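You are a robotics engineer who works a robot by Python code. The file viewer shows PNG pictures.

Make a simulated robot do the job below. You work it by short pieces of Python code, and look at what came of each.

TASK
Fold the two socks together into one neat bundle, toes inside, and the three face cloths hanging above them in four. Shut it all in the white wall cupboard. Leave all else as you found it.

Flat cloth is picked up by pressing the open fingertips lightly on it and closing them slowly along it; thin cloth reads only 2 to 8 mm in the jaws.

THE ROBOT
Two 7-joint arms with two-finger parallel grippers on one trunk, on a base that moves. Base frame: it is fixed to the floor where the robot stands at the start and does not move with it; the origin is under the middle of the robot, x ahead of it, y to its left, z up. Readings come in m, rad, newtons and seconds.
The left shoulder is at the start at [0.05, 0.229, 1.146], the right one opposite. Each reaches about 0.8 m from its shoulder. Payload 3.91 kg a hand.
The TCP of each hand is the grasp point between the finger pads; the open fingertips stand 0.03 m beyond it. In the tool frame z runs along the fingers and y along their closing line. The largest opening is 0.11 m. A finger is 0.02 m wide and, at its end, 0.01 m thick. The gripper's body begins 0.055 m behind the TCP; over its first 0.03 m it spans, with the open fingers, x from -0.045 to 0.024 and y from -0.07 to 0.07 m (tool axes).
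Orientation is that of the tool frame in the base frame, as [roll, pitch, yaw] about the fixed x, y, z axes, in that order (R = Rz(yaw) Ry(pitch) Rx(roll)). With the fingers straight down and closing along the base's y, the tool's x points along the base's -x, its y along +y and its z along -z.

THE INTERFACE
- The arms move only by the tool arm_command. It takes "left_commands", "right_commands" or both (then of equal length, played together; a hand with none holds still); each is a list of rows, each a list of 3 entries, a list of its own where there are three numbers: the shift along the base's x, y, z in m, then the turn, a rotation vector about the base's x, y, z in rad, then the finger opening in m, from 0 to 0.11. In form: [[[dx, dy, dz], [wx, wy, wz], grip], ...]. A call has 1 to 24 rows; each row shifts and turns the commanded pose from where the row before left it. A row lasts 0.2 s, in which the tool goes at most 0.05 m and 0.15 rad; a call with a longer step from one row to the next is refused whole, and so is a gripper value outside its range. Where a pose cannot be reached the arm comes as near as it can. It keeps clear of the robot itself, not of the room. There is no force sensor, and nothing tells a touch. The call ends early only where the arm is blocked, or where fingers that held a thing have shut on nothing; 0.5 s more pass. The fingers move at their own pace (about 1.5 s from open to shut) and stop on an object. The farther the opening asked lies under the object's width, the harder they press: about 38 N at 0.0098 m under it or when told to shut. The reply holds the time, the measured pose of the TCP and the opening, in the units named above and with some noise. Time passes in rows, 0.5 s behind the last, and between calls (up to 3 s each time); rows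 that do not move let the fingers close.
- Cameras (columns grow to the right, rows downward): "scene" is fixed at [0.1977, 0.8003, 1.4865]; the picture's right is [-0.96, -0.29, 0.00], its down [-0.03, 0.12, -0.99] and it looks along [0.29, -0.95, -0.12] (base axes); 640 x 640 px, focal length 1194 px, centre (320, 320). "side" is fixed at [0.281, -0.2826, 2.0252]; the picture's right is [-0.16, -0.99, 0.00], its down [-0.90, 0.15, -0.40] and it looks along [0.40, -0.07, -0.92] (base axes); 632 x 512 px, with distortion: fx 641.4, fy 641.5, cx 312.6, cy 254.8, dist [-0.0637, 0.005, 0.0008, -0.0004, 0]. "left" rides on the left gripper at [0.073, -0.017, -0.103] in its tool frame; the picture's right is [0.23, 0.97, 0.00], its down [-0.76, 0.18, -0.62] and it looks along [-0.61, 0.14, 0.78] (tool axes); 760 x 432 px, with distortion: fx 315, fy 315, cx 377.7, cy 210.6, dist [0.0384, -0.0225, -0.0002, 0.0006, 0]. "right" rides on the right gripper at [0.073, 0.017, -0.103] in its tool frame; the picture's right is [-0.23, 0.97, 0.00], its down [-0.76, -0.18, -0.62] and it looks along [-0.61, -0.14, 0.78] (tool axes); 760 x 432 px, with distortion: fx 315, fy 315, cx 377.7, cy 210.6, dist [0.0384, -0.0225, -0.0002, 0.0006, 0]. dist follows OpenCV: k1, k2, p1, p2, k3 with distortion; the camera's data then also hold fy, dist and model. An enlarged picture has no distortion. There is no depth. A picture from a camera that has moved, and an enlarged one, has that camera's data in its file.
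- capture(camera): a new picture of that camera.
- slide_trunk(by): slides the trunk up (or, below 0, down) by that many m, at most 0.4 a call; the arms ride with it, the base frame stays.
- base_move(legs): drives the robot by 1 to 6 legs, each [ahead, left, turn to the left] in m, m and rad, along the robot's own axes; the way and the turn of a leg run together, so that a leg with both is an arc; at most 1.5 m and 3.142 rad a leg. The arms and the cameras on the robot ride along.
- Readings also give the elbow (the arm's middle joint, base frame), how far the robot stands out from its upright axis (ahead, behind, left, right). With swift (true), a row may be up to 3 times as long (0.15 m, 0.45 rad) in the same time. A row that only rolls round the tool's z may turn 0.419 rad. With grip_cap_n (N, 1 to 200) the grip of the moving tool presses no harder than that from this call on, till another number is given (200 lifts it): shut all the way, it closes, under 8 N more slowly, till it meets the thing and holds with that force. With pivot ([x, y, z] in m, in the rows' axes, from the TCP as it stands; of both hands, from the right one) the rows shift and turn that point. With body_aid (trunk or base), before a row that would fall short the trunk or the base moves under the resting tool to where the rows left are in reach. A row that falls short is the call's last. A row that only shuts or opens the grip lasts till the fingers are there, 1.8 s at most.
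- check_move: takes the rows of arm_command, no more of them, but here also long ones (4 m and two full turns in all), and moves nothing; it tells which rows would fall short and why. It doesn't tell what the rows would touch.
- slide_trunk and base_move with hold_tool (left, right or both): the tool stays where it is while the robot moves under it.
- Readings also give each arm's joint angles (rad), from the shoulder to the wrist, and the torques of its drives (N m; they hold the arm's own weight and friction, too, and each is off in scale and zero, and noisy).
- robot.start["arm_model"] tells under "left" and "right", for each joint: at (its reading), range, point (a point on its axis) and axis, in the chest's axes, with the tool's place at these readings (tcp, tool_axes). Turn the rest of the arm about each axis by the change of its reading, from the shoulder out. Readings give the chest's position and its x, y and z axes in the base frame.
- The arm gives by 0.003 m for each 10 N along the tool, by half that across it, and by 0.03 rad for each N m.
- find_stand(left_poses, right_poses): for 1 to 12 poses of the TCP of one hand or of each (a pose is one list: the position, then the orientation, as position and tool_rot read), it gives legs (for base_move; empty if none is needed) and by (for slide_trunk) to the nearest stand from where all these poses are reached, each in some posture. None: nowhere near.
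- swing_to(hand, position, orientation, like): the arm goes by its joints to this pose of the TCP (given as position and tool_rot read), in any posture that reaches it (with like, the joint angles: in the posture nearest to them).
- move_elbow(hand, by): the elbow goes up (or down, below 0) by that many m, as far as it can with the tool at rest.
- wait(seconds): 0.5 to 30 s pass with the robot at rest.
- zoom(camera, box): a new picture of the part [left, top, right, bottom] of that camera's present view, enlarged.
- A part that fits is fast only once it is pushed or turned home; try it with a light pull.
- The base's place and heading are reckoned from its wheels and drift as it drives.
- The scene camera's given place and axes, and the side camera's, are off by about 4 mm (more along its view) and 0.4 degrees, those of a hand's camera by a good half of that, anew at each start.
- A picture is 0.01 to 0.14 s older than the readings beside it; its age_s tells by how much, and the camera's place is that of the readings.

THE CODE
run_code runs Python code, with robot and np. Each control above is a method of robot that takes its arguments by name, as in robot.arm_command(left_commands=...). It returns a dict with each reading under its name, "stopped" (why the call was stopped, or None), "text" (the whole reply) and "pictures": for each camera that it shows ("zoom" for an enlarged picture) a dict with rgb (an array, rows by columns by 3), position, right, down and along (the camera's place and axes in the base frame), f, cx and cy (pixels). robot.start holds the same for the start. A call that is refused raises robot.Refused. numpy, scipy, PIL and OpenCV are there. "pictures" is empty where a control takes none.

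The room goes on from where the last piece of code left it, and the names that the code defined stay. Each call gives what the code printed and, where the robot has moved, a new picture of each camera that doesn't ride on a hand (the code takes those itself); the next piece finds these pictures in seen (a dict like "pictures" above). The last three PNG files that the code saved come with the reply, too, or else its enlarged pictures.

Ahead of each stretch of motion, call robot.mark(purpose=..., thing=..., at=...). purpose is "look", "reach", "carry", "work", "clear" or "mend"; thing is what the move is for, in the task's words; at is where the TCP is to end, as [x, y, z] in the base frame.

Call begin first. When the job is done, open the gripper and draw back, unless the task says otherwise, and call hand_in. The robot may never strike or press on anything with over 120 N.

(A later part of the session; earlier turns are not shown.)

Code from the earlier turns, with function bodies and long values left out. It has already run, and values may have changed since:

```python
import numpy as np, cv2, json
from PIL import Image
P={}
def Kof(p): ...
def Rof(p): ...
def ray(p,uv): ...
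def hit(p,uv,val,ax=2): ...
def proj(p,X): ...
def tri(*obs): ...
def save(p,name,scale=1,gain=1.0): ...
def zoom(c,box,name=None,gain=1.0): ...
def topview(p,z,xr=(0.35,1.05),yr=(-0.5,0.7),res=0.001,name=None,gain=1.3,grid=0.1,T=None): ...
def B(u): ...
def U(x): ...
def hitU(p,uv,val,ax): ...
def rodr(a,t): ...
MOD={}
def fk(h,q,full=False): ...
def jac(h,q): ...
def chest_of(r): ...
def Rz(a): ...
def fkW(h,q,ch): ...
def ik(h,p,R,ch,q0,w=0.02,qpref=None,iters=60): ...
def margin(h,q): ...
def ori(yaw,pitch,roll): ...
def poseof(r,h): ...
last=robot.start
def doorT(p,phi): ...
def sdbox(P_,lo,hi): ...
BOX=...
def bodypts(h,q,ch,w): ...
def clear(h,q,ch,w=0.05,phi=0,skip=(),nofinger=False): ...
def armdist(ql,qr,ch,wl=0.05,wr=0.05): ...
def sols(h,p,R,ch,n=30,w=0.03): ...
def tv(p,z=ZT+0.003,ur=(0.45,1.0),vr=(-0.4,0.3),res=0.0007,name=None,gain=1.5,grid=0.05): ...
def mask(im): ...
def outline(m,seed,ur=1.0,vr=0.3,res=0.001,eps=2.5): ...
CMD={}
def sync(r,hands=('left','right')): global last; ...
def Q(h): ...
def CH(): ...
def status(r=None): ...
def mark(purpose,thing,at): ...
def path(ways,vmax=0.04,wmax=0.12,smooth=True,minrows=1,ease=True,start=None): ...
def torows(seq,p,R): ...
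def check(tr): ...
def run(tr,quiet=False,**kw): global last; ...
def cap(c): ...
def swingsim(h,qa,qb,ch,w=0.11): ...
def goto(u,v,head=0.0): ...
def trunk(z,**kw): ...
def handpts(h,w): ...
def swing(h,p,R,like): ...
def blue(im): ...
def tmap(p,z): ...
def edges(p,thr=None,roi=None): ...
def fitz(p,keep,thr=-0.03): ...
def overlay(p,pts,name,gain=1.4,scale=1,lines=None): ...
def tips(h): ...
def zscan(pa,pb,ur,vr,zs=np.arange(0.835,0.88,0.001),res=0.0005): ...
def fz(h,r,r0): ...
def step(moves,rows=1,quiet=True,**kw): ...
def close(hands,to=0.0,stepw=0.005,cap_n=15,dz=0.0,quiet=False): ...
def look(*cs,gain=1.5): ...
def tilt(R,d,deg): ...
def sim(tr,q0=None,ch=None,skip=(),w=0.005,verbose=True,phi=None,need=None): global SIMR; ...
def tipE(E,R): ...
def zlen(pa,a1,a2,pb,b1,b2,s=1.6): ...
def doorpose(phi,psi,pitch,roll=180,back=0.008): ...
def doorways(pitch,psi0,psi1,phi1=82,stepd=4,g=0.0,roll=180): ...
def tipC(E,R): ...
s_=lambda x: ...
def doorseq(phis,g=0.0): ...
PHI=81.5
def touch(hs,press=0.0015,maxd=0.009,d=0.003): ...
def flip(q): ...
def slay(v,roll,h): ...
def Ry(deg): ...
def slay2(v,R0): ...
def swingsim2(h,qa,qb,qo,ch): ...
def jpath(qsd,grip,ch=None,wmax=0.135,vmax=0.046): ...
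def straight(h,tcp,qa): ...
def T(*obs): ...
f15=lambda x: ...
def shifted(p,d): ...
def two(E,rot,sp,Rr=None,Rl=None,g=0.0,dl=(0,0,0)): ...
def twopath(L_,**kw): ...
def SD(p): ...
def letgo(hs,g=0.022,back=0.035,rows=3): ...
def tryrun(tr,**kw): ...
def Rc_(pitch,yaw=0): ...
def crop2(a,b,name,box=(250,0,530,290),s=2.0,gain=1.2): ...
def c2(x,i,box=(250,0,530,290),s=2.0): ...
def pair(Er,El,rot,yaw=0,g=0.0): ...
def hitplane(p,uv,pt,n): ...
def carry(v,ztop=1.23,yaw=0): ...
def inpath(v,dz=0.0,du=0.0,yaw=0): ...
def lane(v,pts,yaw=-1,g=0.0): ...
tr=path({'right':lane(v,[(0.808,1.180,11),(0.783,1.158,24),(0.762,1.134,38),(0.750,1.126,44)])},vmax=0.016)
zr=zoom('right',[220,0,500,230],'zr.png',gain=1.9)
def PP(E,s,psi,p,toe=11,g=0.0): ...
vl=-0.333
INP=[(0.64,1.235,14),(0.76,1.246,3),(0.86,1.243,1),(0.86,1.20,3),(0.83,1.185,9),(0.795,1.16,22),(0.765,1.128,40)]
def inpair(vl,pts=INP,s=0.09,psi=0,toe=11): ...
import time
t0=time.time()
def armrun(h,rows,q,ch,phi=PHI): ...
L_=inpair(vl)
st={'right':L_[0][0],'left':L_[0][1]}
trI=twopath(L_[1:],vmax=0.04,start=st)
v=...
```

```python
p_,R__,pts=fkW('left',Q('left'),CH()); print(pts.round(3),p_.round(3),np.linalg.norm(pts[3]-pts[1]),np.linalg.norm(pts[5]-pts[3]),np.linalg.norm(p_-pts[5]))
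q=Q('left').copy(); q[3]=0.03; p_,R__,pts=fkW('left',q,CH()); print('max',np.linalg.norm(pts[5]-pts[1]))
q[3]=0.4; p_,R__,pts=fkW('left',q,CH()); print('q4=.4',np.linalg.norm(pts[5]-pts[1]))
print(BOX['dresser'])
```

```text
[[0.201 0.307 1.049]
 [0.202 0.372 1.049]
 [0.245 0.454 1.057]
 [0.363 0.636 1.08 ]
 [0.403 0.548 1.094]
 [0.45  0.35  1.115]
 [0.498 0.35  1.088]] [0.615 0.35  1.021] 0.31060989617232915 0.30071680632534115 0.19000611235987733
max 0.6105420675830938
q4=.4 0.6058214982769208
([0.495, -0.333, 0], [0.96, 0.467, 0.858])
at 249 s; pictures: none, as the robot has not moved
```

```python
def PP(E,s,psi,p,toe=(4,18),g=0.0):
    side=np.array([-np.sin(np.radians(psi)),np.cos(np.radians(psi)),0]); E=np.array(E,float)
    a=ori(psi,p,-90)@Ry(-toe[0]); b=ori(psi,p,90)@Ry(-toe[1])
    return (tipC(E-side*s/2,a),a,g),(tipC(E+side*s/2,b),b,g)
INP=[(0.66,1.24,12),(0.76,1.246,3),(0.845,1.243,1),(0.845,1.20,3),(0.82,1.185,9),(0.785,1.16,22),(0.76,1.128,38)]
def inpair(vl,pts=INP,s=0.09,psi=0,toe=(4,18)): return [PP([u,vl,z],s,psi,p,toe) for u,z,p in pts]
L_=inpair(-0.33); st={'right':L_[0][0],'left':L_[0][1]}
trI=twopath(L_[1:],vmax=0.04,start=st)
t0=time.time()
for u,v,hd in[(0.15,0.0,0),(0.15,-0.04,0),(0.15,-0.08,0),(0.15,-0.12,0)]:
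  for z in(1.1,1.2,1.28):
    ch_=(np.array([u,v,z]),np.radians(hd)); print('BASE',u,v,hd,z)
    for h in('left','right'):
        out=[]
        seeds=[[1.6,0.2,-1.3,1.4,s5,s6,s7] for s5,s6,s7 in[(0.5,-1,0),(-1,-1,0.5),(1.4,-1,-1.3),(-1.4,1,1.3)]]+[[a,b,c,2.0,0.6,-1.3,-1.5] for a,b,c in[(0.6,0.3,0.0),(0.7,0.5,-0.2),(0.6,0.1,0.3),(1.0,0.7,-0.5)]]
        for s_ in seeds:
            q,e,er=ik(h,*st[h][:2],ch_,s_,w=0.0)
            if e+er>0.002: continue
            err,mg,wc,qs=armrun(h,[st[h]]+trI[h],q,ch_)
            if err<0.003: out.append((wc,round(mg,2),q.round(2),fkW(h,q,ch_)[2][3].round(2)))
        for o in sorted(out,key=lambda o:-min(o[0][0],0.015)-0.02*min(o[1],0.4))[:2]: print('  ',h,o)
print(time.time()-t0)
```

```text
BASE 0.15 0.0 0 1.1
   right ((0.013, 'ctop:body'), 0.29, array([ 0.99,  0.76,  0.16,  2.06,  0.83, -1.65, -1.34]), array([ 0.4 , -0.44,  0.99]))
   right ((0.013, 'ctop:body'), 0.23, array([ 1.02,  0.63,  0.22,  2.06,  0.74, -1.74, -1.43]), array([ 0.42, -0.41,  0.99]))
BASE 0.15 0.0 0 1.2
   right ((0.013, 'ctop:body'), 0.29, array([ 0.59,  0.58,  0.37,  2.22,  0.74, -1.53, -1.48]), array([ 0.36, -0.41,  1.  ]))
   right ((0.013, 'ctop:body'), 0.29, array([ 0.66,  0.44,  0.42,  2.22,  0.67, -1.63, -1.6 ]), array([ 0.38, -0.37,  0.99]))
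BASE 0.15 0.0 0 1.28
   right ((0.013, 'ctop:body'), 0.24, array([ 0.27,  0.51,  0.44,  2.27,  0.72, -1.29, -1.56]), array([ 0.29, -0.39,  1.03]))
   right ((0.013, 'ctop:body'), 0.24, array([ 0.37,  0.35,  0.49,  2.27,  0.67, -1.41, -1.71]), array([ 0.32, -0.34,  1.02]))
BASE 0.15 -0.04 0 1.1
   right ((0.013, 'ctop:body'), 0.19, array([ 1.06,  0.56,  0.13,  2.13,  0.66, -1.79, -1.36]), array([ 0.44, -0.44,  0.99]))
   right ((0.013, 'ctop:body'), 0.15, array([ 1.08,  0.45,  0.19,  2.13,  0.58, -1.86, -1.46]), array([ 0.45, -0.41,  0.99]))
BASE 0.15 -0.04 0 1.2
   right ((0.013, 'ctop:body'), 0.22, array([ 0.63,  0.52,  0.26,  2.3 ,  0.63, -1.58, -1.41]), array([ 0.37, -0.43,  1.  ]))
   right ((0.013, 'ctop:body'), 0.22, array([ 0.68,  0.38,  0.32,  2.3 ,  0.56, -1.66, -1.53]), array([ 0.39, -0.39,  0.99]))
BASE 0.15 -0.04 0 1.28
   right ((0.013, 'ctop:body'), 0.17, array([ 0.3 ,  0.46,  0.32,  2.34,  0.59, -1.33, -1.48]), array([ 0.3 , -0.41,  1.02]))
   right ((0.013, 'ctop:body'), 0.17, array([ 0.37,  0.29,  0.38,  2.34,  0.55, -1.43, -1.64]), array([ 0.32, -0.37,  1.01]))
BASE 0.15 -0.08 0 1.1
   left ((0.013, 'ctop:body'), 0.07, array([ 1.95, -0.18, -1.32,  1.45,  0.59, -1.44, -0.17]), array([0.48, 0.07, 1.22]))
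   left ((0.013, 'ctop:body'), 0.07, array([ 1.96, -0.17, -1.34,  1.45,  0.6 , -1.43, -0.16]), array([0.48, 0.08, 1.22]))
   right ((0.013, 'ctop:body'), 0.16, array([ 1.09,  0.48,  0.04,  2.18,  0.57, -1.84, -1.3 ]), array([ 0.45, -0.45,  0.99]))
   right ((0.013, 'ctop:body'), 0.11, array([ 1.1 ,  0.37,  0.1 ,  2.18,  0.48, -1.9 , -1.41]), array([ 0.47, -0.42,  0.99]))
BASE 0.15 -0.08 0 1.2
   left ((0.013, 'ctop:body'), 0.13, array([ 1.75, -0.16, -1.46,  1.6 ,  0.39, -1.47, -0.03]), array([0.5 , 0.08, 1.26]))
   left ((0.013, 'ctop:body'), 0.13, array([ 1.72, -0.17, -1.43,  1.6 ,  0.36, -1.49, -0.06]), array([0.5 , 0.08, 1.25]))
   right ((0.013, 'ctop:body'), 0.16, array([ 0.7 ,  0.32,  0.2 ,  2.35,  0.44, -1.7 , -1.47]), array([ 0.4 , -0.41,  0.99]))
   right ((0.01, 'door:fore'), 0.16, array([ 0.67,  0.46,  0.14,  2.35,  0.51, -1.63, -1.34]), array([ 0.39, -0.45,  1.  ]))
BASE 0.15 -0.08 0 1.28
   left ((0.013, 'ctop:body'), 0.12, array([ 1.59, -0.16, -1.58,  1.64,  0.22, -1.48,  0.06]), array([0.5 , 0.08, 1.29]))
   left ((0.013, 'ctop:body'), 0.12, array([ 1.34, -0.18, -1.37,  1.64,  0.  , -1.5 , -0.2 ]), array([0.49, 0.07, 1.21]))
   right ((0.013, 'ctop:body'), 0.11, array([ 0.38,  0.23,  0.25,  2.4 ,  0.41, -1.45, -1.57]), array([ 0.33, -0.39,  1.01]))
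   right ((0.008, 'door:fore'), 0.11, array([ 0.34,  0.41,  0.19,  2.4 ,  0.45, -1.37, -1.4 ]), array([ 0.31, -0.44,  1.02]))
BASE 0.15 -0.12 0 1.1
   left ((0.013, 'ctop:body'), 0.24, array([ 1.93, -0.05, -1.32,  1.6 ,  0.61, -1.47, -0.17]), array([0.49, 0.07, 1.21]))
   left ((0.013, 'ctop:body'), 0.24, array([ 1.95, -0.05, -1.33,  1.6 ,  0.62, -1.46, -0.16]), array([0.49, 0.07, 1.22]))
   right ((0.013, 'ctop:body'), 0.08, array([ 1.13,  0.29, -0.  ,  2.21,  0.38, -1.93, -1.36]), array([ 0.48, -0.44,  0.99]))
   right ((0.005, 'door:fore'), 0.12, array([ 1.13,  0.4 , -0.06,  2.21,  0.46, -1.89, -1.25]), array([ 0.47, -0.47,  1.  ]))
BASE 0.15 -0.12 0 1.2
   left ((0.013, 'ctop:body'), 0.29, array([ 1.75, -0.03, -1.45,  1.75,  0.4 , -1.5 , -0.03]), array([0.5 , 0.08, 1.26]))
   left ((0.013, 'ctop:body'), 0.29, array([ 1.71, -0.04, -1.42,  1.75,  0.37, -1.51, -0.07]), array([0.51, 0.08, 1.24]))
   right ((0.013, 'ctop:body'), 0.13, array([ 0.73,  0.25,  0.07,  2.38,  0.31, -1.73, -1.43]), array([ 0.41, -0.43,  0.99]))
   right ((-0.001, 'door:fore'), 0.13, array([ 0.72,  0.39,  0.  ,  2.38,  0.38, -1.68, -1.28]), array([ 0.4 , -0.47,  1.  ]))
BASE 0.15 -0.12 0 1.28
   left ((0.013, 'ctop:body'), 0.28, array([ 1.59, -0.03, -1.57,  1.78,  0.21, -1.5 ,  0.06]), array([0.51, 0.08, 1.28]))
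   left ((0.013, 'ctop:body'), 0.28, array([ 1.49, -0.04, -1.5 ,  1.78,  0.14, -1.51, -0.04]), array([0.51, 0.08, 1.26]))
   right ((0.013, 'ctop:body'), 0.08, array([ 0.4 ,  0.17,  0.11,  2.43,  0.26, -1.47, -1.52]), array([ 0.34, -0.4 ,  1.01]))
   right ((-0.008, 'door:upper'), 0.08, array([ 0.38,  0.35,  0.04,  2.43,  0.3 , -1.42, -1.34]), array([ 0.33, -0.45,  1.02]))
6.844984769821167
at 249 s; pictures: none, as the robot has not moved
```

```python
def chain(S,psi1,vl=-0.335,toe=(4,18)):
    S=np.array([S[0],S[1],0.]); f=Rz(np.radians(psi1))@[1,0,0]; up=np.array([0,0,1.]); psi2=psi1-90
    A=[PP(S+f*a+up*z,0.2,psi1,p,(0,0),g) for a,z,p,g in[(-0.07,1.17,41,0),(-0.07,1.115,43,0),(-0.05,1.08,44,0),(0.02,1.05,45,0),(0.08,0.987,45,0),(0.01,0.947,46,0),(-0.045,0.88,48,0),(-0.085,0.89,48,0.02)]]
    Bq=[PP(S-f*0.04+up*0.925,0.17,psi1-40,70,(2,8),0.06),PP(S+up*0.915,0.09,psi2,90,toe,0.09),PP(S+up*0.865,0.09,psi2,90,toe,0.09)]
    C_=[PP(S+up*0.865,0.09,psi2,90,toe,0.012),PP(S+up*0.96,0.09,psi2,80,toe,0.012),PP([0.63,S[1]-0.06,1.07],0.09,psi2*0.55,55,toe,0.012),PP([0.63,-0.1,1.18],0.09,psi2*0.25,32,toe,0.012),PP([0.645,-0.25,1.235],0.09,-6,16,toe,0.012)]
    D=[PP([u,vl,z],0.09,0,p,toe,0.012) for u,z,p in[(0.70,1.245,8),(0.77,1.246,3),(0.83,1.243,1),(0.83,1.20,3),(0.805,1.185,9),(0.775,1.16,22),(0.75,1.128,38)]]
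    return A,Bq,C_,D
def rows_of(L_,vmax=0.045):
    st={'right':L_[0][0],'left':L_[0][1]}; tr=twopath(L_[1:],vmax=vmax,wmax=0.15,start=st,ease=False); return {h:[st[h]]+tr[h] for h in tr}
def evalchain(base,S,psi1,seedR=(0.7,0.35,0.2,2.3,0.45,-1.7,-1.45),seedL=(1.75,-0.1,-1.45,1.6,0.4,-1.47,0),toe=(4,18),show=True):
    ch_=(np.array(base,float),0.0); A,Bq,C_,D=chain(S,psi1,toe=toe); q0={}
    for h,sd,i in(('right',seedR,0),('left',seedL,1)): q0[h]=ik(h,*D[0][i][:2],ch_,sd,w=0.0)[0]
    out=[]; 
    for nm,L_,rev in(('lay',D,0),('carry',C_+D[:1],1),('pinch',A[-1:]+Bq,1),('fold',A,1)):
        tr=rows_of(L_[::-1] if rev else L_)
        qs=sim(tr,q0=q0 if nm in('lay','carry') else qs,ch=ch_,verbose=False); out.append((nm,{k:round(float(x),3) for k,x in SIMR.items()},qs['right'].round(2),qs['left'].round(2)))
    if show:
        for o in out: print('   ',*o)
    return out
for base in[(0.15,-0.08,1.2)]:
    for S,psi1 in[((0.63,0.12),0),((0.63,0.10),30),((0.65,0.08),45)]:
        print(base,S,psi1); evalchain(base,S,psi1)
```

```text
(0.15, -0.08, 1.2) (0.63, 0.12) 0
    lay {'err': 0.0, 'clear': 0.013, 'arms': 0.036, 'margin': 0.14, 'dq': 0.235} [ 0.78  0.33  0.04  1.88  0.4  -1.75 -1.49] [ 1.61 -0.22 -1.43  1.12  0.76 -1.17 -0.27]
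    carry {'err': 0.09, 'clear': 0.029, 'arms': -0.001, 'margin': 0.0, 'dq': 1.847} [ 1.32 -0.4  -1.66  0.86  1.32 -1.41  1.31] [ 1.39  0.42 -1.67  0.97  1.7  -1.6  -2.6 ]
    pinch {'err': 0.012, 'clear': 0.06, 'arms': -0.004, 'margin': 0.0, 'dq': 0.314} [ 1.57 -0.21 -2.05  1.8   0.81 -1.5   0.65] [ 1.05  1.45 -1.69  2.41  0.24 -0.97 -0.12]
    fold {'err': 0.003, 'clear': 0.045, 'arms': 0.104, 'margin': 0.0, 'dq': 0.149} [ 2.1  -0.07 -1.56  1.85  1.26 -1.69  0.33] [ 1.73  1.5  -1.19  2.48  1.29 -1.42 -0.58]
(0.15, -0.08, 1.2) (0.63, 0.1) 30
    lay {'err': 0.0, 'clear': 0.013, 'arms': 0.036, 'margin': 0.14, 'dq': 0.235} [ 0.78  0.33  0.04  1.88  0.4  -1.75 -1.49] [ 1.61 -0.22 -1.43  1.12  0.76 -1.17 -0.27]
    carry {'err': 0.0, 'clear': -0.029, 'arms': 0.032, 'margin': 0.0, 'dq': 0.697} [ 1.18 -0.25 -1.44  1.05  1.08 -1.53  0.76] [ 1.36  0.55 -1.61  1.09  1.76 -1.51 -2.1 ]
    pinch {'err': 0.0, 'clear': 0.042, 'arms': 0.036, 'margin': 0.062, 'dq': 0.26} [ 1.38  0.33 -1.87  1.95  0.5  -1.1  -0.13] [ 1.1   0.84 -1.79  2.45  0.32 -1.89  0.56]
    fold {'err': 0.017, 'clear': 0.007, 'arms': 0.089, 'margin': 0.0, 'dq': 0.225} [ 1.89  0.38 -1.5   2.01  1.13 -1.27 -0.34] [ 2.1   0.85 -1.53  2.51  1.4  -2.01  0.46]
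(0.15, -0.08, 1.2) (0.65, 0.08) 45
    lay {'err': 0.0, 'clear': 0.013, 'arms': 0.036, 'margin': 0.14, 'dq': 0.235} [ 0.78  0.33  0.04  1.88  0.4  -1.75 -1.49] [ 1.61 -0.22 -1.43  1.12  0.76 -1.17 -0.27]
    carry {'err': 0.0, 'clear': -0.023, 'arms': 0.035, 'margin': 0.0, 'dq': 0.703} [ 1.15 -0.18 -1.35  1.06  1.04 -1.55  0.4 ] [ 1.34  0.55 -1.58  1.07  1.76 -1.45 -1.87]
    pinch {'err': 0.0, 'clear': 0.008, 'arms': 0.036, 'margin': 0.008, 'dq': 0.291} [ 1.23  0.49 -1.62  1.78  0.74 -0.83 -0.81] [ 1.32  0.47 -1.91  2.22  0.74 -2.    1.01]
    fold {'err': 0.0, 'clear': -0.019, 'arms': 0.104, 'margin': 0.004, 'dq': 0.203} [ 1.69  0.49 -1.35  1.84  1.26 -1.1  -0.92] [ 2.24  0.49 -1.73  2.28  1.58 -2.    0.82]
at 249 s; pictures: none, as the robot has not moved
```

```python
print(last['time'])
def fwdchain(base,S,psi1,toe=(4,18),vend=None):
    ch_=(np.array(base,float),0.0); A,Bq,C_,D=chain(S,psi1,toe=toe); psi2=psi1-90; up=np.array([0,0,1.]); S3=np.array([S[0],S[1],0.])
    qs={'right':ik('right',*A[0][0][:2],ch_,[2.1,0.61,-1.28,1.86,1.34,-1.73,-0.38],w=0.0)[0],'left':ik('left',*A[0][1][:2],ch_,[2.09,0.47,-1.28,1.8,1.3,-1.77,-0.3],w=0.0)[0]}
    C2=[C_[0],PP(S3+up*0.96,0.09,psi2,82,toe,0.012),PP([S[0],S[1]-0.03,1.06],0.09,psi2*0.6,58,toe,0.012),PP([0.65,base[1]-0.13,1.16],0.09,psi2*0.25,33,toe,0.012),PP([0.66,base[1]-0.2,1.235],0.09,-3,14,toe,0.012)]
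    for nm,L_ in(('fold',A),('pinch',A[-1:]+Bq),('carry',C2)):
        qs=sim(rows_of(L_),q0=qs,ch=ch_,verbose=False); print('   ',nm,{k:round(float(x),3) for k,x in SIMR.items()},qs['right'].round(2),qs['left'].round(2))
    return qs
for base in[(0.15,0.14,1.1),(0.15,0.14,1.2),(0.10,0.14,1.2)]:
    for S,psi1 in[((0.65,0.12),0),((0.67,0.10),25),((0.69,0.08),40)]:
        print(base,S,psi1); fwdchain(base,S,psi1)
```

```text
248.8
(0.15, 0.14, 1.1) (0.65, 0.12) 0
    fold {'err': 0.0, 'clear': 0.04, 'arms': 0.104, 'margin': 0.076, 'dq': 0.148} [ 1.52  0.72 -1.72  2.44  0.68 -1.61  0.18] [ 1.53  0.55 -1.72  2.37  0.71 -1.67  0.26]
    pinch {'err': 0.005, 'clear': 0.049, 'arms': -0.035, 'margin': 0.002, 'dq': 0.428} [ 1.37  0.3  -1.38  1.65  1.32 -1.7   1.31] [ 1.53 -0.4  -1.66  0.04  1.78 -1.81 -2.69]
    carry {'err': 0.214, 'clear': 0.054, 'arms': -0.037, 'margin': 0.0, 'dq': 0.297} [ 2.15  1.14 -1.49  2.21  0.96 -1.28 -0.41] [ 2.24 -0.4  -1.47  0.03  1.84 -1.14 -1.46]
(0.15, 0.14, 1.1) (0.67, 0.1) 25
    fold {'err': 0.0, 'clear': -0.004, 'arms': 0.104, 'margin': 0.009, 'dq': 0.164} [ 1.36  1.08 -1.51  2.23  0.88 -1.01 -0.69] [ 1.75  0.04 -1.86  2.04  1.13 -1.8   0.85]
    pinch {'err': 0.003, 'clear': 0.05, 'arms': 0.027, 'margin': 0.076, 'dq': 0.403} [ 1.39  0.41 -1.39  1.63  1.37 -1.64  0.75] [ 1.53 -0.31 -1.65  0.11  1.88 -1.73 -2.27]
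    carry {'err': 0.214, 'clear': 0.057, 'arms': 0.02, 'margin': 0.0, 'dq': 0.194} [ 2.01  1.13 -1.32  2.21  0.94 -1.33 -0.45] [ 2.24 -0.4  -1.44  0.03  1.82 -1.14 -1.46]
(0.15, 0.14, 1.1) (0.69, 0.08) 40
    fold {'err': 0.0, 'clear': -0.022, 'arms': 0.104, 'margin': 0.003, 'dq': 0.161} [ 1.32  1.08 -1.41  1.92  1.32 -0.83 -1.39] [ 1.87 -0.24 -1.94  1.66  1.42 -1.72  0.98]
    pinch {'err': 0.006, 'clear': 0.048, 'arms': 0.033, 'margin': 0.0, 'dq': 0.479} [ 1.43  0.47 -1.42  1.55  1.42 -1.59  0.37] [ 1.53 -0.34 -1.66  0.03  1.92 -1.67 -2.06]
    carry {'err': 0.214, 'clear': 0.059, 'arms': 0.033, 'margin': 0.0, 'dq': 0.196} [ 2.    1.13 -1.31  2.21  0.94 -1.33 -0.45] [ 2.24 -0.4  -1.43  0.03  1.81 -1.14 -1.46]
(0.15, 0.14, 1.2) (0.65, 0.12) 0
    fold {'err': 0.0, 'clear': 0.04, 'arms': 0.104, 'margin': 0.103, 'dq': 0.137} [ 1.29  0.69 -1.89  2.31  0.34 -1.51  0.24] [ 1.32  0.52 -1.91  2.24  0.4  -1.57  0.31]
    pinch {'err': 0.02, 'clear': 0.049, 'arms': -0.011, 'margin': 0.149, 'dq': 0.335} [ 1.09  0.28 -1.32  1.58  1.04 -1.65  1.22] [ 1.4  -0.25 -1.8   0.33  1.88 -1.6  -2.57]
    carry {'err': 0.269, 'clear': 0.012, 'arms': -0.062, 'margin': 0.0, 'dq': 0.846} [ 1.97  1.24 -1.63  2.39  0.64 -1.2  -0.22] [ 2.03 -0.4  -2.57  0.03  2.86 -0.98 -1.53]
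(0.15, 0.14, 1.2) (0.67, 0.1) 25
    fold {'err': 0.0, 'clear': -0.004, 'arms': 0.104, 'margin': 0.006, 'dq': 0.149} [ 1.13  1.03 -1.59  2.11  0.56 -0.85 -0.59] [ 1.49  0.02 -2.    1.93  0.86 -1.77  0.88]
    pinch {'err': 0.016, 'clear': 0.05, 'arms': 0.022, 'margin': 0.0, 'dq': 0.45} [ 1.11  0.38 -1.32  1.56  1.1  -1.58  0.68] [ 1.36 -0.34 -1.76  0.03  1.92 -1.58 -2.34]
    carry {'err': 0.261, 'clear': 0.023, 'arms': 0.016, 'margin': 0.0, 'dq': 0.233} [ 1.76  1.23 -1.4   2.39  0.63 -1.24 -0.28] [ 2.   -0.4  -1.45  0.03  1.84 -0.98 -1.59]
(0.15, 0.14, 1.2) (0.69, 0.08) 40
    fold {'err': 0.0, 'clear': -0.022, 'arms': 0.104, 'margin': 0.013, 'dq': 0.143} [ 1.16  1.03 -1.52  1.81  1.15 -0.6  -1.37] [ 1.58 -0.27 -2.05  1.56  1.18 -1.71  1.02]
    pinch {'err': 0.018, 'clear': 0.048, 'arms': 0.029, 'margin': 0.003, 'dq': 0.41} [ 1.19  0.44 -1.38  1.48  1.2  -1.49  0.32] [ 1.36 -0.33 -1.73  0.04  1.94 -1.52 -2.1 ]
    carry {'err': 0.261, 'clear': 0.021, 'arms': 0.029, 'margin': 0.0, 'dq': 0.234} [ 1.76  1.23 -1.39  2.39  0.63 -1.24 -0.28] [ 2.01 -0.4  -1.74  0.03  2.14 -0.98 -1.59]
(0.1, 0.14, 1.2) (0.65, 0.12) 0
    fold {'err': 0.0, 'clear': 0.04, 'arms': 0.104, 'margin': 0.264, 'dq': 0.149} [ 1.3   0.68 -1.82  2.15  0.41 -1.39  0.13] [ 1.32  0.54 -1.84  2.1   0.44 -1.44  0.19]
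    pinch {'err': 0.064, 'clear': 0.049, 'arms': -0.015, 'margin': 0.21, 'dq': 0.393} [ 1.14  0.21 -1.32  1.35  1.07 -1.59  1.07] [ 1.41 -0.19 -1.75  0.4   1.84 -1.58 -2.56]
    carry {'err': 0.064, 'clear': 0.055, 'arms': -0.021, 'margin': 0.027, 'dq': 0.389} [ 1.86  1.14 -1.57  2.22  0.6  -1.13 -0.26] [ 1.96  0.04 -1.69  1.64  0.58 -1.16  0.11]
(0.1, 0.14, 1.2) (0.67, 0.1) 25
    fold {'err': 0.0, 'clear': -0.004, 'arms': 0.104, 'margin': 0.021, 'dq': 0.17} [ 1.17  0.94 -1.57  1.93  0.69 -0.79 -0.71] [ 1.43  0.08 -1.92  1.8   0.77 -1.72  0.69]
    pinch {'err': 0.061, 'clear': 0.05, 'arms': -0.002, 'margin': 0.0, 'dq': 0.569} [ 1.17  0.3  -1.32  1.32  1.13 -1.53  0.53] [ 1.38 -0.32 -1.65  0.03  1.83 -1.58 -2.36]
    carry {'err': 0.221, 'clear': 0.056, 'arms': -0.002, 'margin': 0.0, 'dq': 0.213} [ 1.75  1.14 -1.45  2.22  0.6  -1.15 -0.3 ] [ 1.93 -0.4  -1.43  0.03  1.79 -0.83 -1.62]
(0.1, 0.14, 1.2) (0.69, 0.08) 40
    fold {'err': 0.0, 'clear': -0.022, 'arms': 0.104, 'margin': 0.004, 'dq': 0.182} [ 1.19  0.91 -1.49  1.6   1.31 -0.62 -1.55] [ 1.5  -0.22 -1.98  1.41  1.06 -1.71  0.84]
    pinch {'err': 0.063, 'clear': 0.048, 'arms': 0.006, 'margin': 0.0, 'dq': 0.539} [ 1.25  0.34 -1.42  1.22  1.26 -1.44  0.17] [ 1.37 -0.31 -1.62  0.03  1.85 -1.52 -2.12]
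    carry {'err': 0.221, 'clear': 0.056, 'arms': 0.006, 'margin': 0.0, 'dq': 1.631} [ 1.78  1.14 -1.48  2.22  0.6  -1.15 -0.29] [ 1.93 -0.4  -1.76  0.03  2.13 -0.82 -1.62]
at 249 s; pictures: none, as the robot has not moved
```

```python
def chain2(base,S,psi1,toe):
    S3=np.array([S[0],S[1],0.]); f=Rz(np.radians(psi1))@[1,0,0]; up=np.array([0,0,1.]); psi2=psi1-90
    A=[PP(S3+f*a+up*z,0.2,psi1,p,(0,0),g) for a,z,p,g in[(-0.07,1.17,36,0),(-0.07,1.115,40,0),(-0.05,1.08,43,0),(0.02,1.05,45,0),(0.075,0.987,45,0),(0.01,0.947,46,0),(-0.045,0.88,48,0),(-0.085,0.89,48,0.02)]]
    Bq=[PP(S3-f*0.04+up*0.925,0.17,psi1-40,70,(4,4),0.06),PP(S3+up*0.915,0.09,psi2,90,toe,0.09),PP(S3+up*0.865,0.09,psi2,90,toe,0.09)]
    C2=[PP(S3+up*0.865,0.09,psi2,90,toe,0.012),PP(S3+up*0.95,0.09,psi2,84,toe,0.012),PP([S[0],S[1]-0.03,1.05],0.09,psi2*0.6,60,toe,0.012),PP([0.65,base[1]-0.05,1.15],0.09,psi2*0.25,35,(8,12),0.012),PP([0.66,base[1]-0.15,1.235],0.09,-3,14,(5,15),0.012)]
    return A,Bq,C2
def fwd2(base,S,psi1,toe,show=True):
    ch_=(np.array(base,float),0.0); A,Bq,C2=chain2(base,S,psi1,toe)
    qs={'right':ik('right',*A[0][0][:2],ch_,[2.1,0.61,-1.28,1.86,1.34,-1.73,-0.38],w=0.0)[0],'left':ik('left',*A[0][1][:2],ch_,[2.09,0.47,-1.28,1.8,1.3,-1.77,-0.3],w=0.0)[0]}
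    sc=9; out=[]
    for nm,L_ in(('fold',A),('pinch',A[-1:]+Bq),('carry',C2)):
        qs=sim(rows_of(L_),q0=qs,ch=ch_,verbose=False); r=SIMR
        sc=min(sc,r['clear']/0.025,r['arms']/0.03,(r['margin']+0.02)/0.15,1.5-r['err']/0.001,(0.45-r['dq'])/0.15)
        if show: print('   ',nm,{k:round(float(x),3) for k,x in r.items()},qs['right'].round(2),qs['left'].round(2))
        if sc<0.2 and not show: break
    return sc
t0=time.time(); res=[]; rg=np.random.default_rng(1)
while time.time()-t0<100:
    psi1=rg.uniform(0,40); base=(0.15,round(rg.uniform(0.02,0.16),2),round(rg.uniform(1.02,1.2),2)); S=(round(rg.uniform(0.60+0.0015*psi1,0.70),3),round(rg.uniform(0.10,0.22),3)); tl=rg.uniform(4,12); toe=(round(21-tl),round(tl))
    res.append((fwd2(base,S,round(psi1),toe,False),base,S,round(psi1),toe))
res.sort(key=lambda r:-r[0]); print(len(res))
for r in res[:8]: print(r)
fwd2(*res[0][1:])
```

```text
625
(0.8666666666666667, (0.15, 0.12, 1.15), (0.679, 0.126), 7, (16, 5))
(0.8333333333333334, (0.15, 0.08, 1.1), (0.69, 0.138), 9, (17, 4))
(0.8333333333333334, (0.15, 0.13, 1.17), (0.673, 0.102), 7, (16, 5))
(0.8212963948079864, (0.15, 0.09, 1.09), (0.666, 0.13), 8, (16, 5))
(0.7769993095089677, (0.15, 0.11, 1.16), (0.669, 0.156), 11, (14, 7))
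(0.7729620383508927, (0.15, 0.14, 1.07), (0.667, 0.143), 7, (15, 6))
(0.7666666666666667, (0.15, 0.16, 1.12), (0.68, 0.146), 7, (16, 5))
(0.7612802384453631, (0.15, 0.1, 1.18), (0.667, 0.108), 7, (15, 6))
    fold {'err': 0.0, 'clear': 0.035, 'arms': 0.104, 'margin': 0.165, 'dq': 0.161} [ 1.39  0.72 -1.75  2.25  0.53 -1.38  0.01] [ 1.44  0.53 -1.82  2.26  0.59 -1.65  0.35]
    pinch {'err': 0.0, 'clear': 0.044, 'arms': 0.026, 'margin': 0.239, 'dq': 0.272} [ 1.21  0.27 -1.38  1.66  0.97 -1.59  1.2 ] [ 1.51 -0.04 -1.73  0.69  1.71 -1.48 -2.3 ]
    carry {'err': 0.0, 'clear': 0.065, 'arms': 0.026, 'margin': 0.116, 'dq': 0.233} [ 1.95  1.03 -1.43  2.31  0.77 -1.38 -0.24] [ 2.03  0.17 -1.55  1.86  0.7  -1.36  0.05]
at 249 s; pictures: none, as the robot has not moved
```

```python
print(fwd2((0.15,0.143,1.15),(0.67,0.15),8,(16,5)))
R2=ori(2,48,-78); R3=ori(0,68,0)
W=lane(-0.329,[(0.758,1.17,30),(0.745,1.226,15)])+[(tipC([0.695,-0.30,1.238],Rc_(14,-1)),Rc_(14,-1),0.0),(tipC([0.645,-0.16,1.21],Rc_(30)),Rc_(30),0.0),(tipC([0.65,-0.03,1.15],R2),R2,0.0),(tipC([0.71,0.09,1.05],R3),R3,0.0)]
tr=path({'right':W},vmax=0.04); sim(tr,need=0.015)
mark('mend','green face cloth',tr['right'][-1][0]+[0,0,0.1])
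run(tr,quiet=True)
trunk(1.15)
look('right',gain=1.4); zs=zoom('side',[0,220,200,400],'zs.png',gain=1.3)
```

```text
fold {'err': 0.0, 'clear': 0.04, 'arms': 0.104, 'margin': 0.132, 'dq': 0.16} [ 1.38  0.73 -1.75  2.28  0.52 -1.38  0.  ] [ 1.45  0.51 -1.84  2.28  0.6  -1.69  0.4 ]
    pinch {'err': 0.0, 'clear': 0.036, 'arms': 0.034, 'margin': 0.231, 'dq': 0.272} [ 1.21  0.28 -1.38  1.7   0.97 -1.6   1.2 ] [ 1.51  0.01 -1.73  0.79  1.72 -1.47 -2.23]
    carry {'err': 0.0, 'clear': 0.07, 'arms': 0.029, 'margin': 0.107, 'dq': 0.237} [ 1.95  1.03 -1.42  2.31  0.77 -1.38 -0.24] [ 2.04  0.17 -1.55  1.86  0.7  -1.36  0.05]
0.8450899675633999
 sim right 26 rows err 0.0 margin 0.24 clear (0.023, 'ctop:body', 4) dq 0.17 q [ 1.88  0.27 -1.35  1.32  1.45 -1.74  1.02] elb [ 0.49 -0.15  1.14]
 arms (0.156, 'body-body', 23)
t 257.4 stopped None chest [0.15  0.143 1.149] -0.007
  left [0.6143 0.3498 1.1188] cmd-meas [0. 0. 0.] [0. 0. 0.] w 0.0494 q [ 1.75  1.09 -1.49  2.4   0.78 -1.42 -0.2 ] elb [0.36 0.64 1.18] tau [8.67, -0.97, 9.11, -2.15, -0.68, 0.1, -0.06]
  right [0.6984 0.0887 1.1765] cmd-meas [0. 0. 0.] [0. 0. 0.] w 0.0059 q [ 1.88  0.28 -1.36  1.32  1.45 -1.74  1.02] elb [ 0.49 -0.15  1.25] tau [14.68, -0.57, 8.19, -1.56, -0.26, 0.08, 0.04]
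at 258 s; pictures: scene, side, right1.png, zs.png
```

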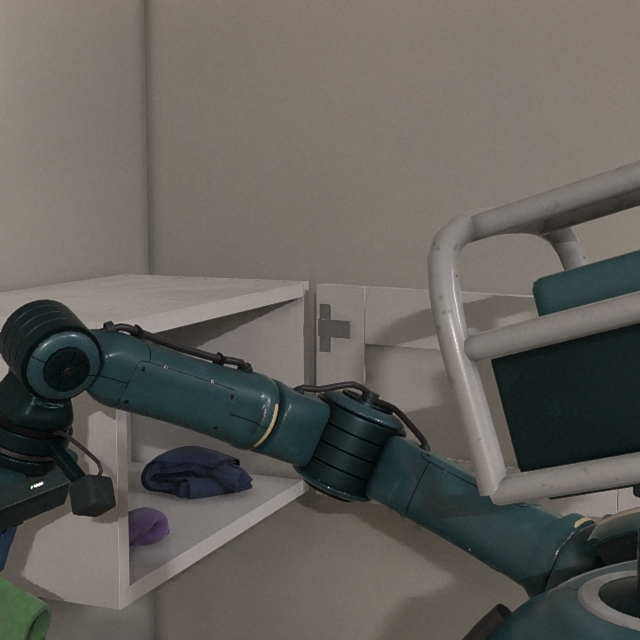

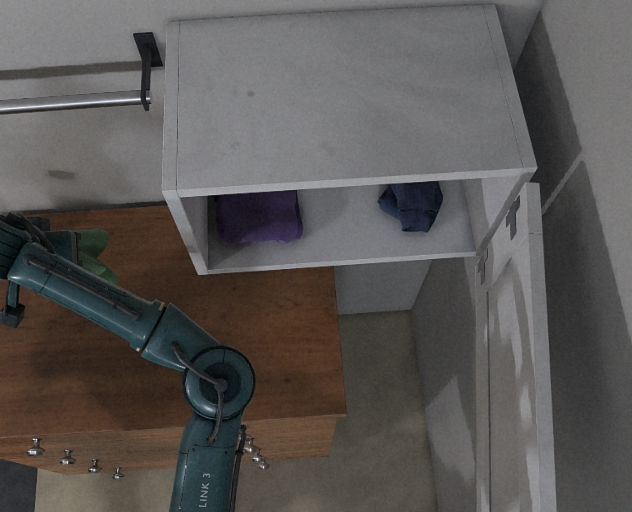

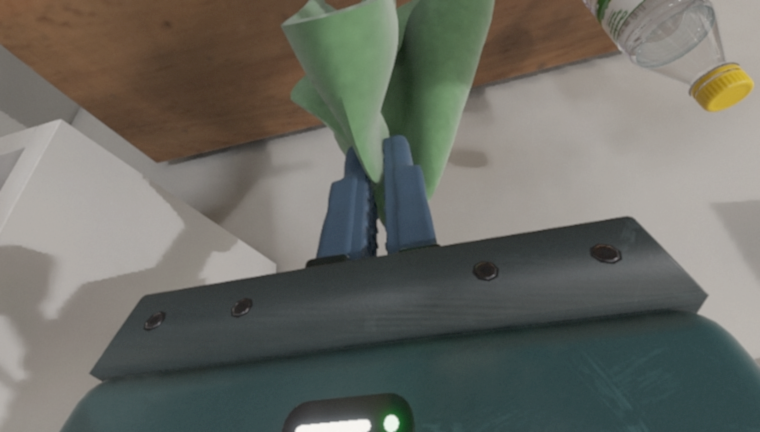

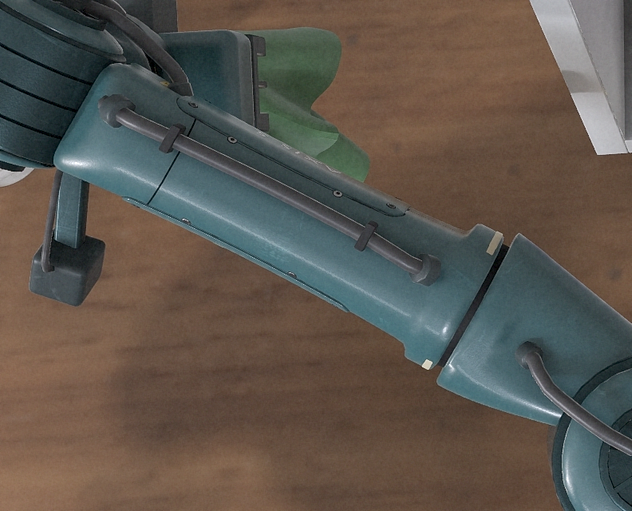

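```python
Ra=ori(-30,14,0)
tr=path({'left':[(tipC([0.63,0.29,1.07],ori(-15,22,45)),ori(-15,22,45),0.05),(tipC([0.615,0.19,1.03],Ra),Ra,0.05)]},vmax=0.04); sim(tr,need=0.02)
mark('mend','green face cloth',tr['left'][-1][0])
run(tr)
look('left','right',gain=1.4); P['lp']=P['left_']
```

```text
sim left 14 rows err 0.0 margin 0.02 clear (0.092, 'trunk:body', 13) dq 0.13 q [ 1.09  0.87 -1.36  2.43  0.03 -1.06  1.28] elb [0.4  0.59 1.05]
 arms (0.153, 'finger-finger', 13)
t 261.1 stopped None chest [0.15  0.143 1.15 ] -0.007
  left [0.5895 0.2042 1.0386] cmd-meas [ 0.0003  0.0003 -0.0013] [-0.002 -0.003 -0.005] w 0.0494 q [ 1.08  0.86 -1.35  2.44  0.04 -1.07  1.27] elb [0.4  0.59 1.05] tau [8.82, 1.29, 8.26, 1.37, -0.69, 0.24, -0.04]
  right [0.6984 0.0888 1.1774] cmd-meas [-0.0001 -0.0001 -0.0009] [-0.     0.002  0.001] w 0.0059 q [ 1.88  0.28 -1.36  1.32  1.45 -1.74  1.02] elb [ 0.49 -0.15  1.25] tau [14.01, -0.36, 7.83, -0.96, -0.31, 0.18, 0.13]
at 261 s; pictures: scene, side, left1.png, right1.png
```

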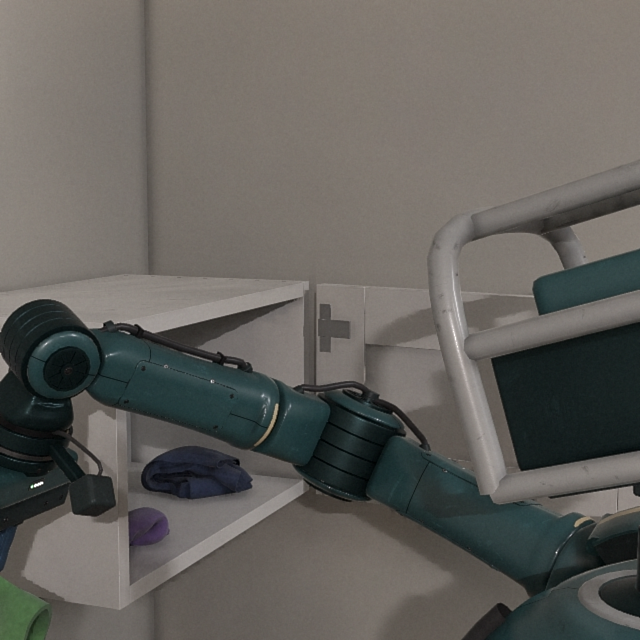

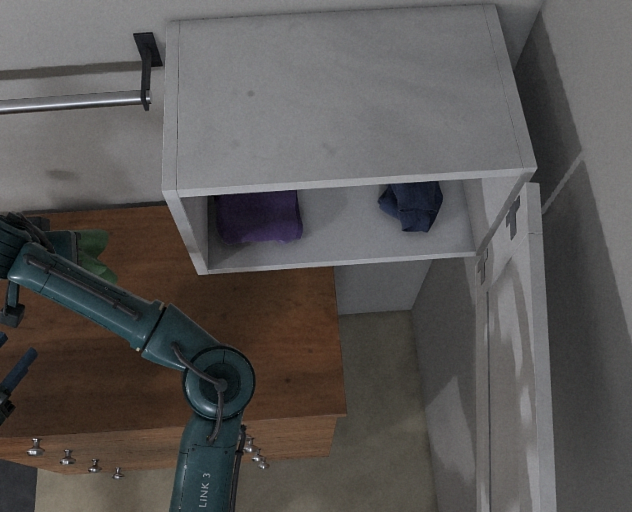

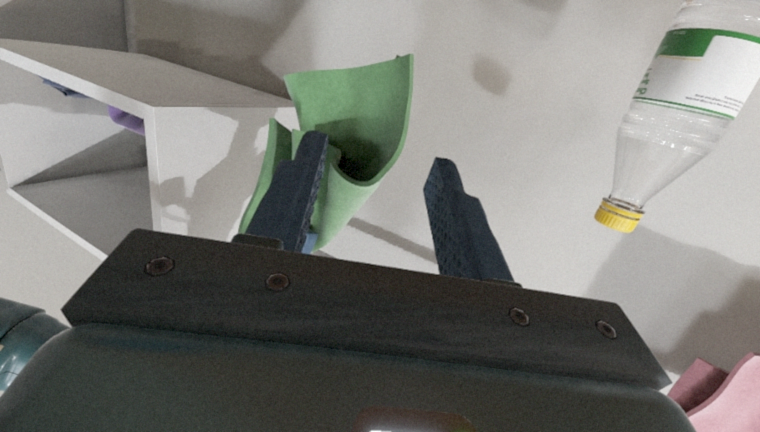

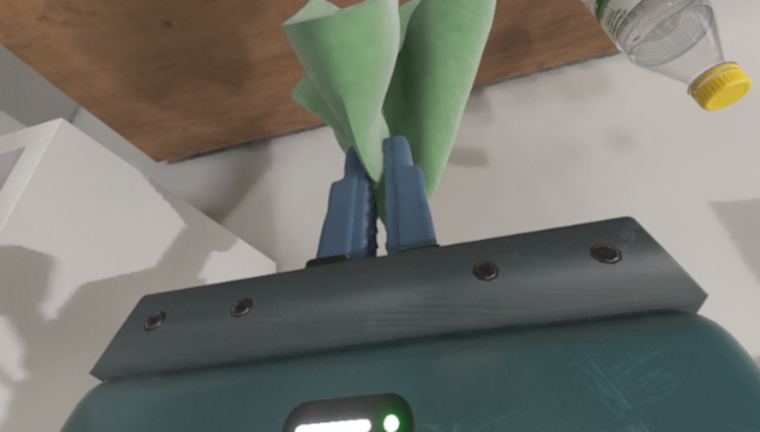

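```python
zl1=zoom('left',[220,30,440,270],None)
def saverot(p,name,gain=1.5,crop=None,s=1):
    im=(255*(p['rgb']/255.)**(1/gain)).astype(np.uint8)[::-1,::-1]
    Image.fromarray(cv2.resize(np.ascontiguousarray(im),None,fx=s,fy=s,interpolation=cv2.INTER_CUBIC)).save(name)
saverot(zl1,'zl.png',s=1.5); print(zl1['rgb'].shape)
zr1=zoom('right',[260,0,520,230],'zr.png',gain=1.4)
zs=zoom('side',[50,210,140,300],'zs.png',gain=1.4)
```

```text
(434, 760, 3)
at 261 s; pictures: zl.png, zr.png, zs.png
```

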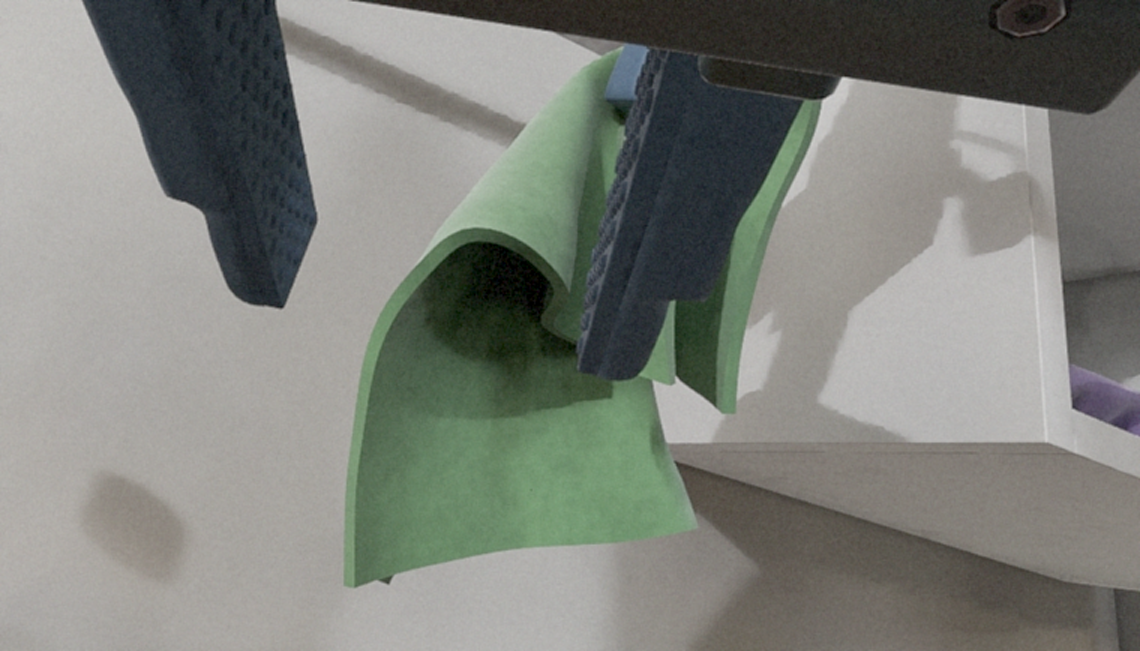

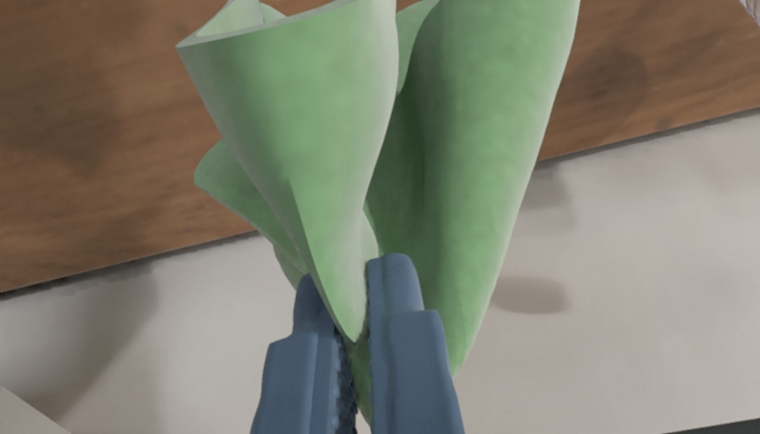

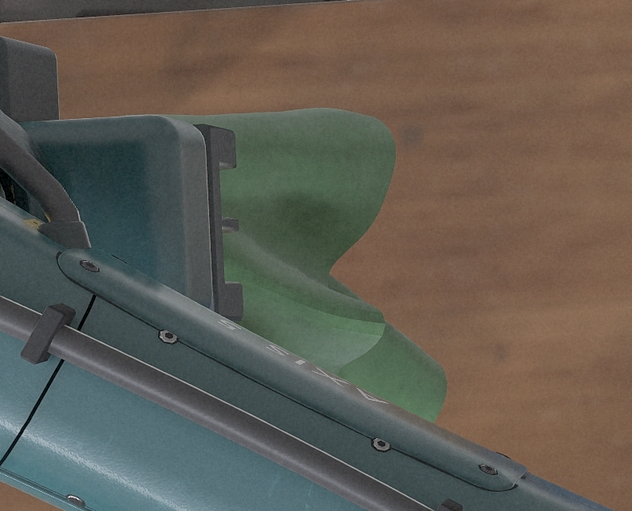

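```python
def unrot(uv,s=1.5,W=760,H=434): return (W-1-((uv[0]+0.5)/s-0.5),H-1-((uv[1]+0.5)/s-0.5))
tr_=CMD['right'][0]+0.03*CMD['right'][1][:,2]; print('right tips',tr_.round(3),'cam',U(np.array(zl1['position'])).round(3))
for nm,uv in[('C1',(350,586)),('C2',(388,583)),('sil',(695,527)),('U1',(673,383)),('U2',(728,412)),('arch',(480,235))]:
    print(nm,[ (hitU(zl1,unrot(uv),u,0).round(3).tolist(),round(float(np.linalg.norm(hitU(zl1,unrot(uv),u,0)-tr_)),3)) for u in(0.66,0.70,0.74,0.78)])
```

```text
right tips [0.71  0.089 1.149] cam [0.478 0.248 0.993]
C1 [([0.66, 0.175, 0.981], 0.195), ([0.7, 0.159, 0.979], 0.184), ([0.74, 0.143, 0.976], 0.184), ([0.78, 0.127, 0.973], 0.193)]
C2 [([0.66, 0.167, 0.983], 0.19), ([0.7, 0.15, 0.981], 0.179), ([0.74, 0.132, 0.979], 0.178), ([0.78, 0.114, 0.977], 0.188)]
sil [([0.66, 0.089, 1.01], 0.147), ([0.7, 0.054, 1.014], 0.139), ([0.74, 0.019, 1.018], 0.151), ([0.78, -0.016, 1.022], 0.179)]
U1 [([0.66, 0.1, 1.043], 0.117), ([0.7, 0.068, 1.054], 0.097), ([0.74, 0.036, 1.065], 0.103), ([0.78, 0.003, 1.076], 0.132)]
U2 [([0.66, 0.081, 1.041], 0.119), ([0.7, 0.045, 1.051], 0.107), ([0.74, 0.008, 1.062], 0.122), ([0.78, -0.029, 1.072], 0.157)]
arch [([0.66, 0.163, 1.063], 0.124), ([0.7, 0.145, 1.078], 0.091), ([0.74, 0.126, 1.093], 0.074), ([0.78, 0.108, 1.108], 0.083)]
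at 261 s; pictures: none, as the robot has not moved
```

```python
for s_,toe in[(0.095,(14,7)),(0.085,(14,7)),(0.08,(14,9)),(0.07,(14,9))]:
    L_=[PP([0.68,0.15,1.08],0.22,-10,45,(8,8),0.05),PP([0.67,0.15,1.0],0.15,-50,70,toe,0.05),PP([0.67,0.15,0.93],0.12,-82,90,toe,0.09),PP([0.67,0.15,0.90],s_,-82,90,toe,0.09)]
    tr={'right':[x[0] for x in L_],'left':[x[1] for x in L_]}
    print(s_,toe); r=check(tr)
```

```text
0.095 (14, 7)
every row is in reach
0.085 (14, 7)
every row is in reach
0.08 (14, 9)
every row is in reach
0.07 (14, 9)
every row is in reach
at 261 s; pictures: scene, side
```

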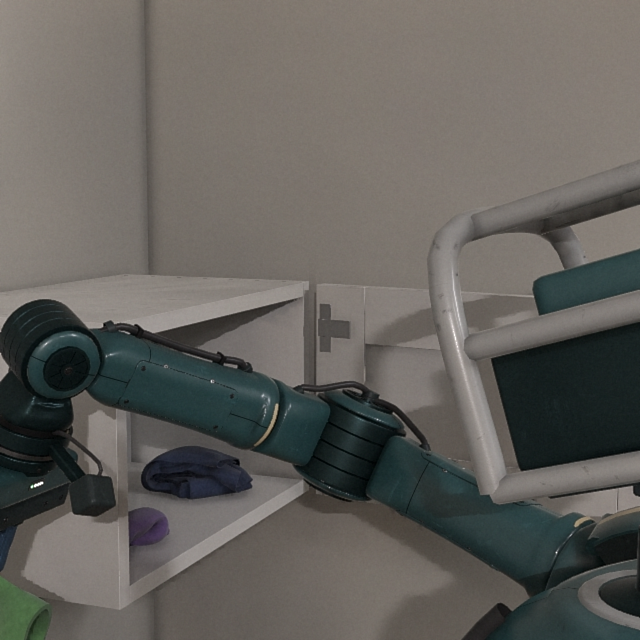

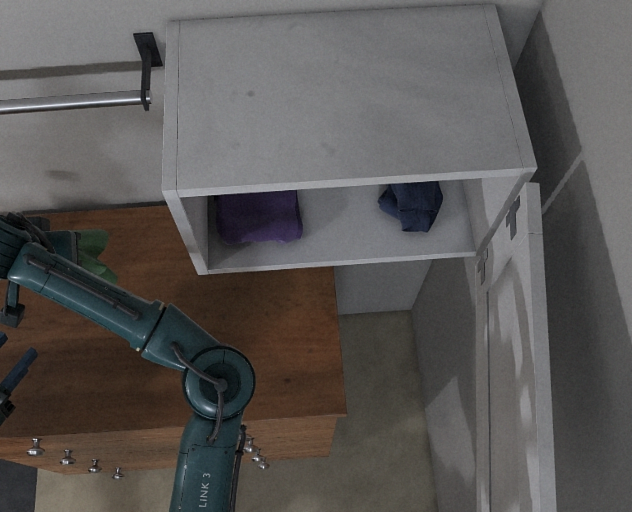

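```python
Ra=ori(-50,6,0)
tr=path({'left':[(tipC([0.675,0.205,1.0],Ra),Ra,0.05)]},vmax=0.03); sim(tr,need=0.02)
run(tr)
zl2=zoom('left',[240,20,520,270],None); saverot(zl2,'zl.png',s=1.5)
```

```text
sim left 5 rows err 0.0 margin 0.12 clear (0.056, 'dresser:cam', 4) dq 0.23 q [ 0.98  0.98 -1.3   2.03 -0.11 -0.15  1.3 ] elb [0.36 0.62 1.05]
 arms (0.152, 'finger-finger', 0)
t 262.6 stopped None chest [0.15  0.143 1.15 ] -0.007
  left [0.656  0.2281 1.0047] cmd-meas [-0.0001 -0.0002 -0.0016] [-0.    -0.     0.001] w 0.0494 q [ 0.98  0.98 -1.29  2.03 -0.07 -0.15  1.26] elb [0.36 0.62 1.05] tau [9.05, 2.12, 10.08, 1.51, -0.1, 0.3, 0.07]
  right [0.6984 0.0887 1.1773] cmd-meas [ 0.      0.     -0.0008] [-0.     0.002  0.001] w 0.0059 q [ 1.88  0.28 -1.36  1.32  1.45 -1.74  1.02] elb [ 0.49 -0.15  1.25] tau [14.24, -0.3, 7.78, -1.08, -0.33, 0.17, 0.11]
at 263 s; pictures: scene, side, zl.png
```

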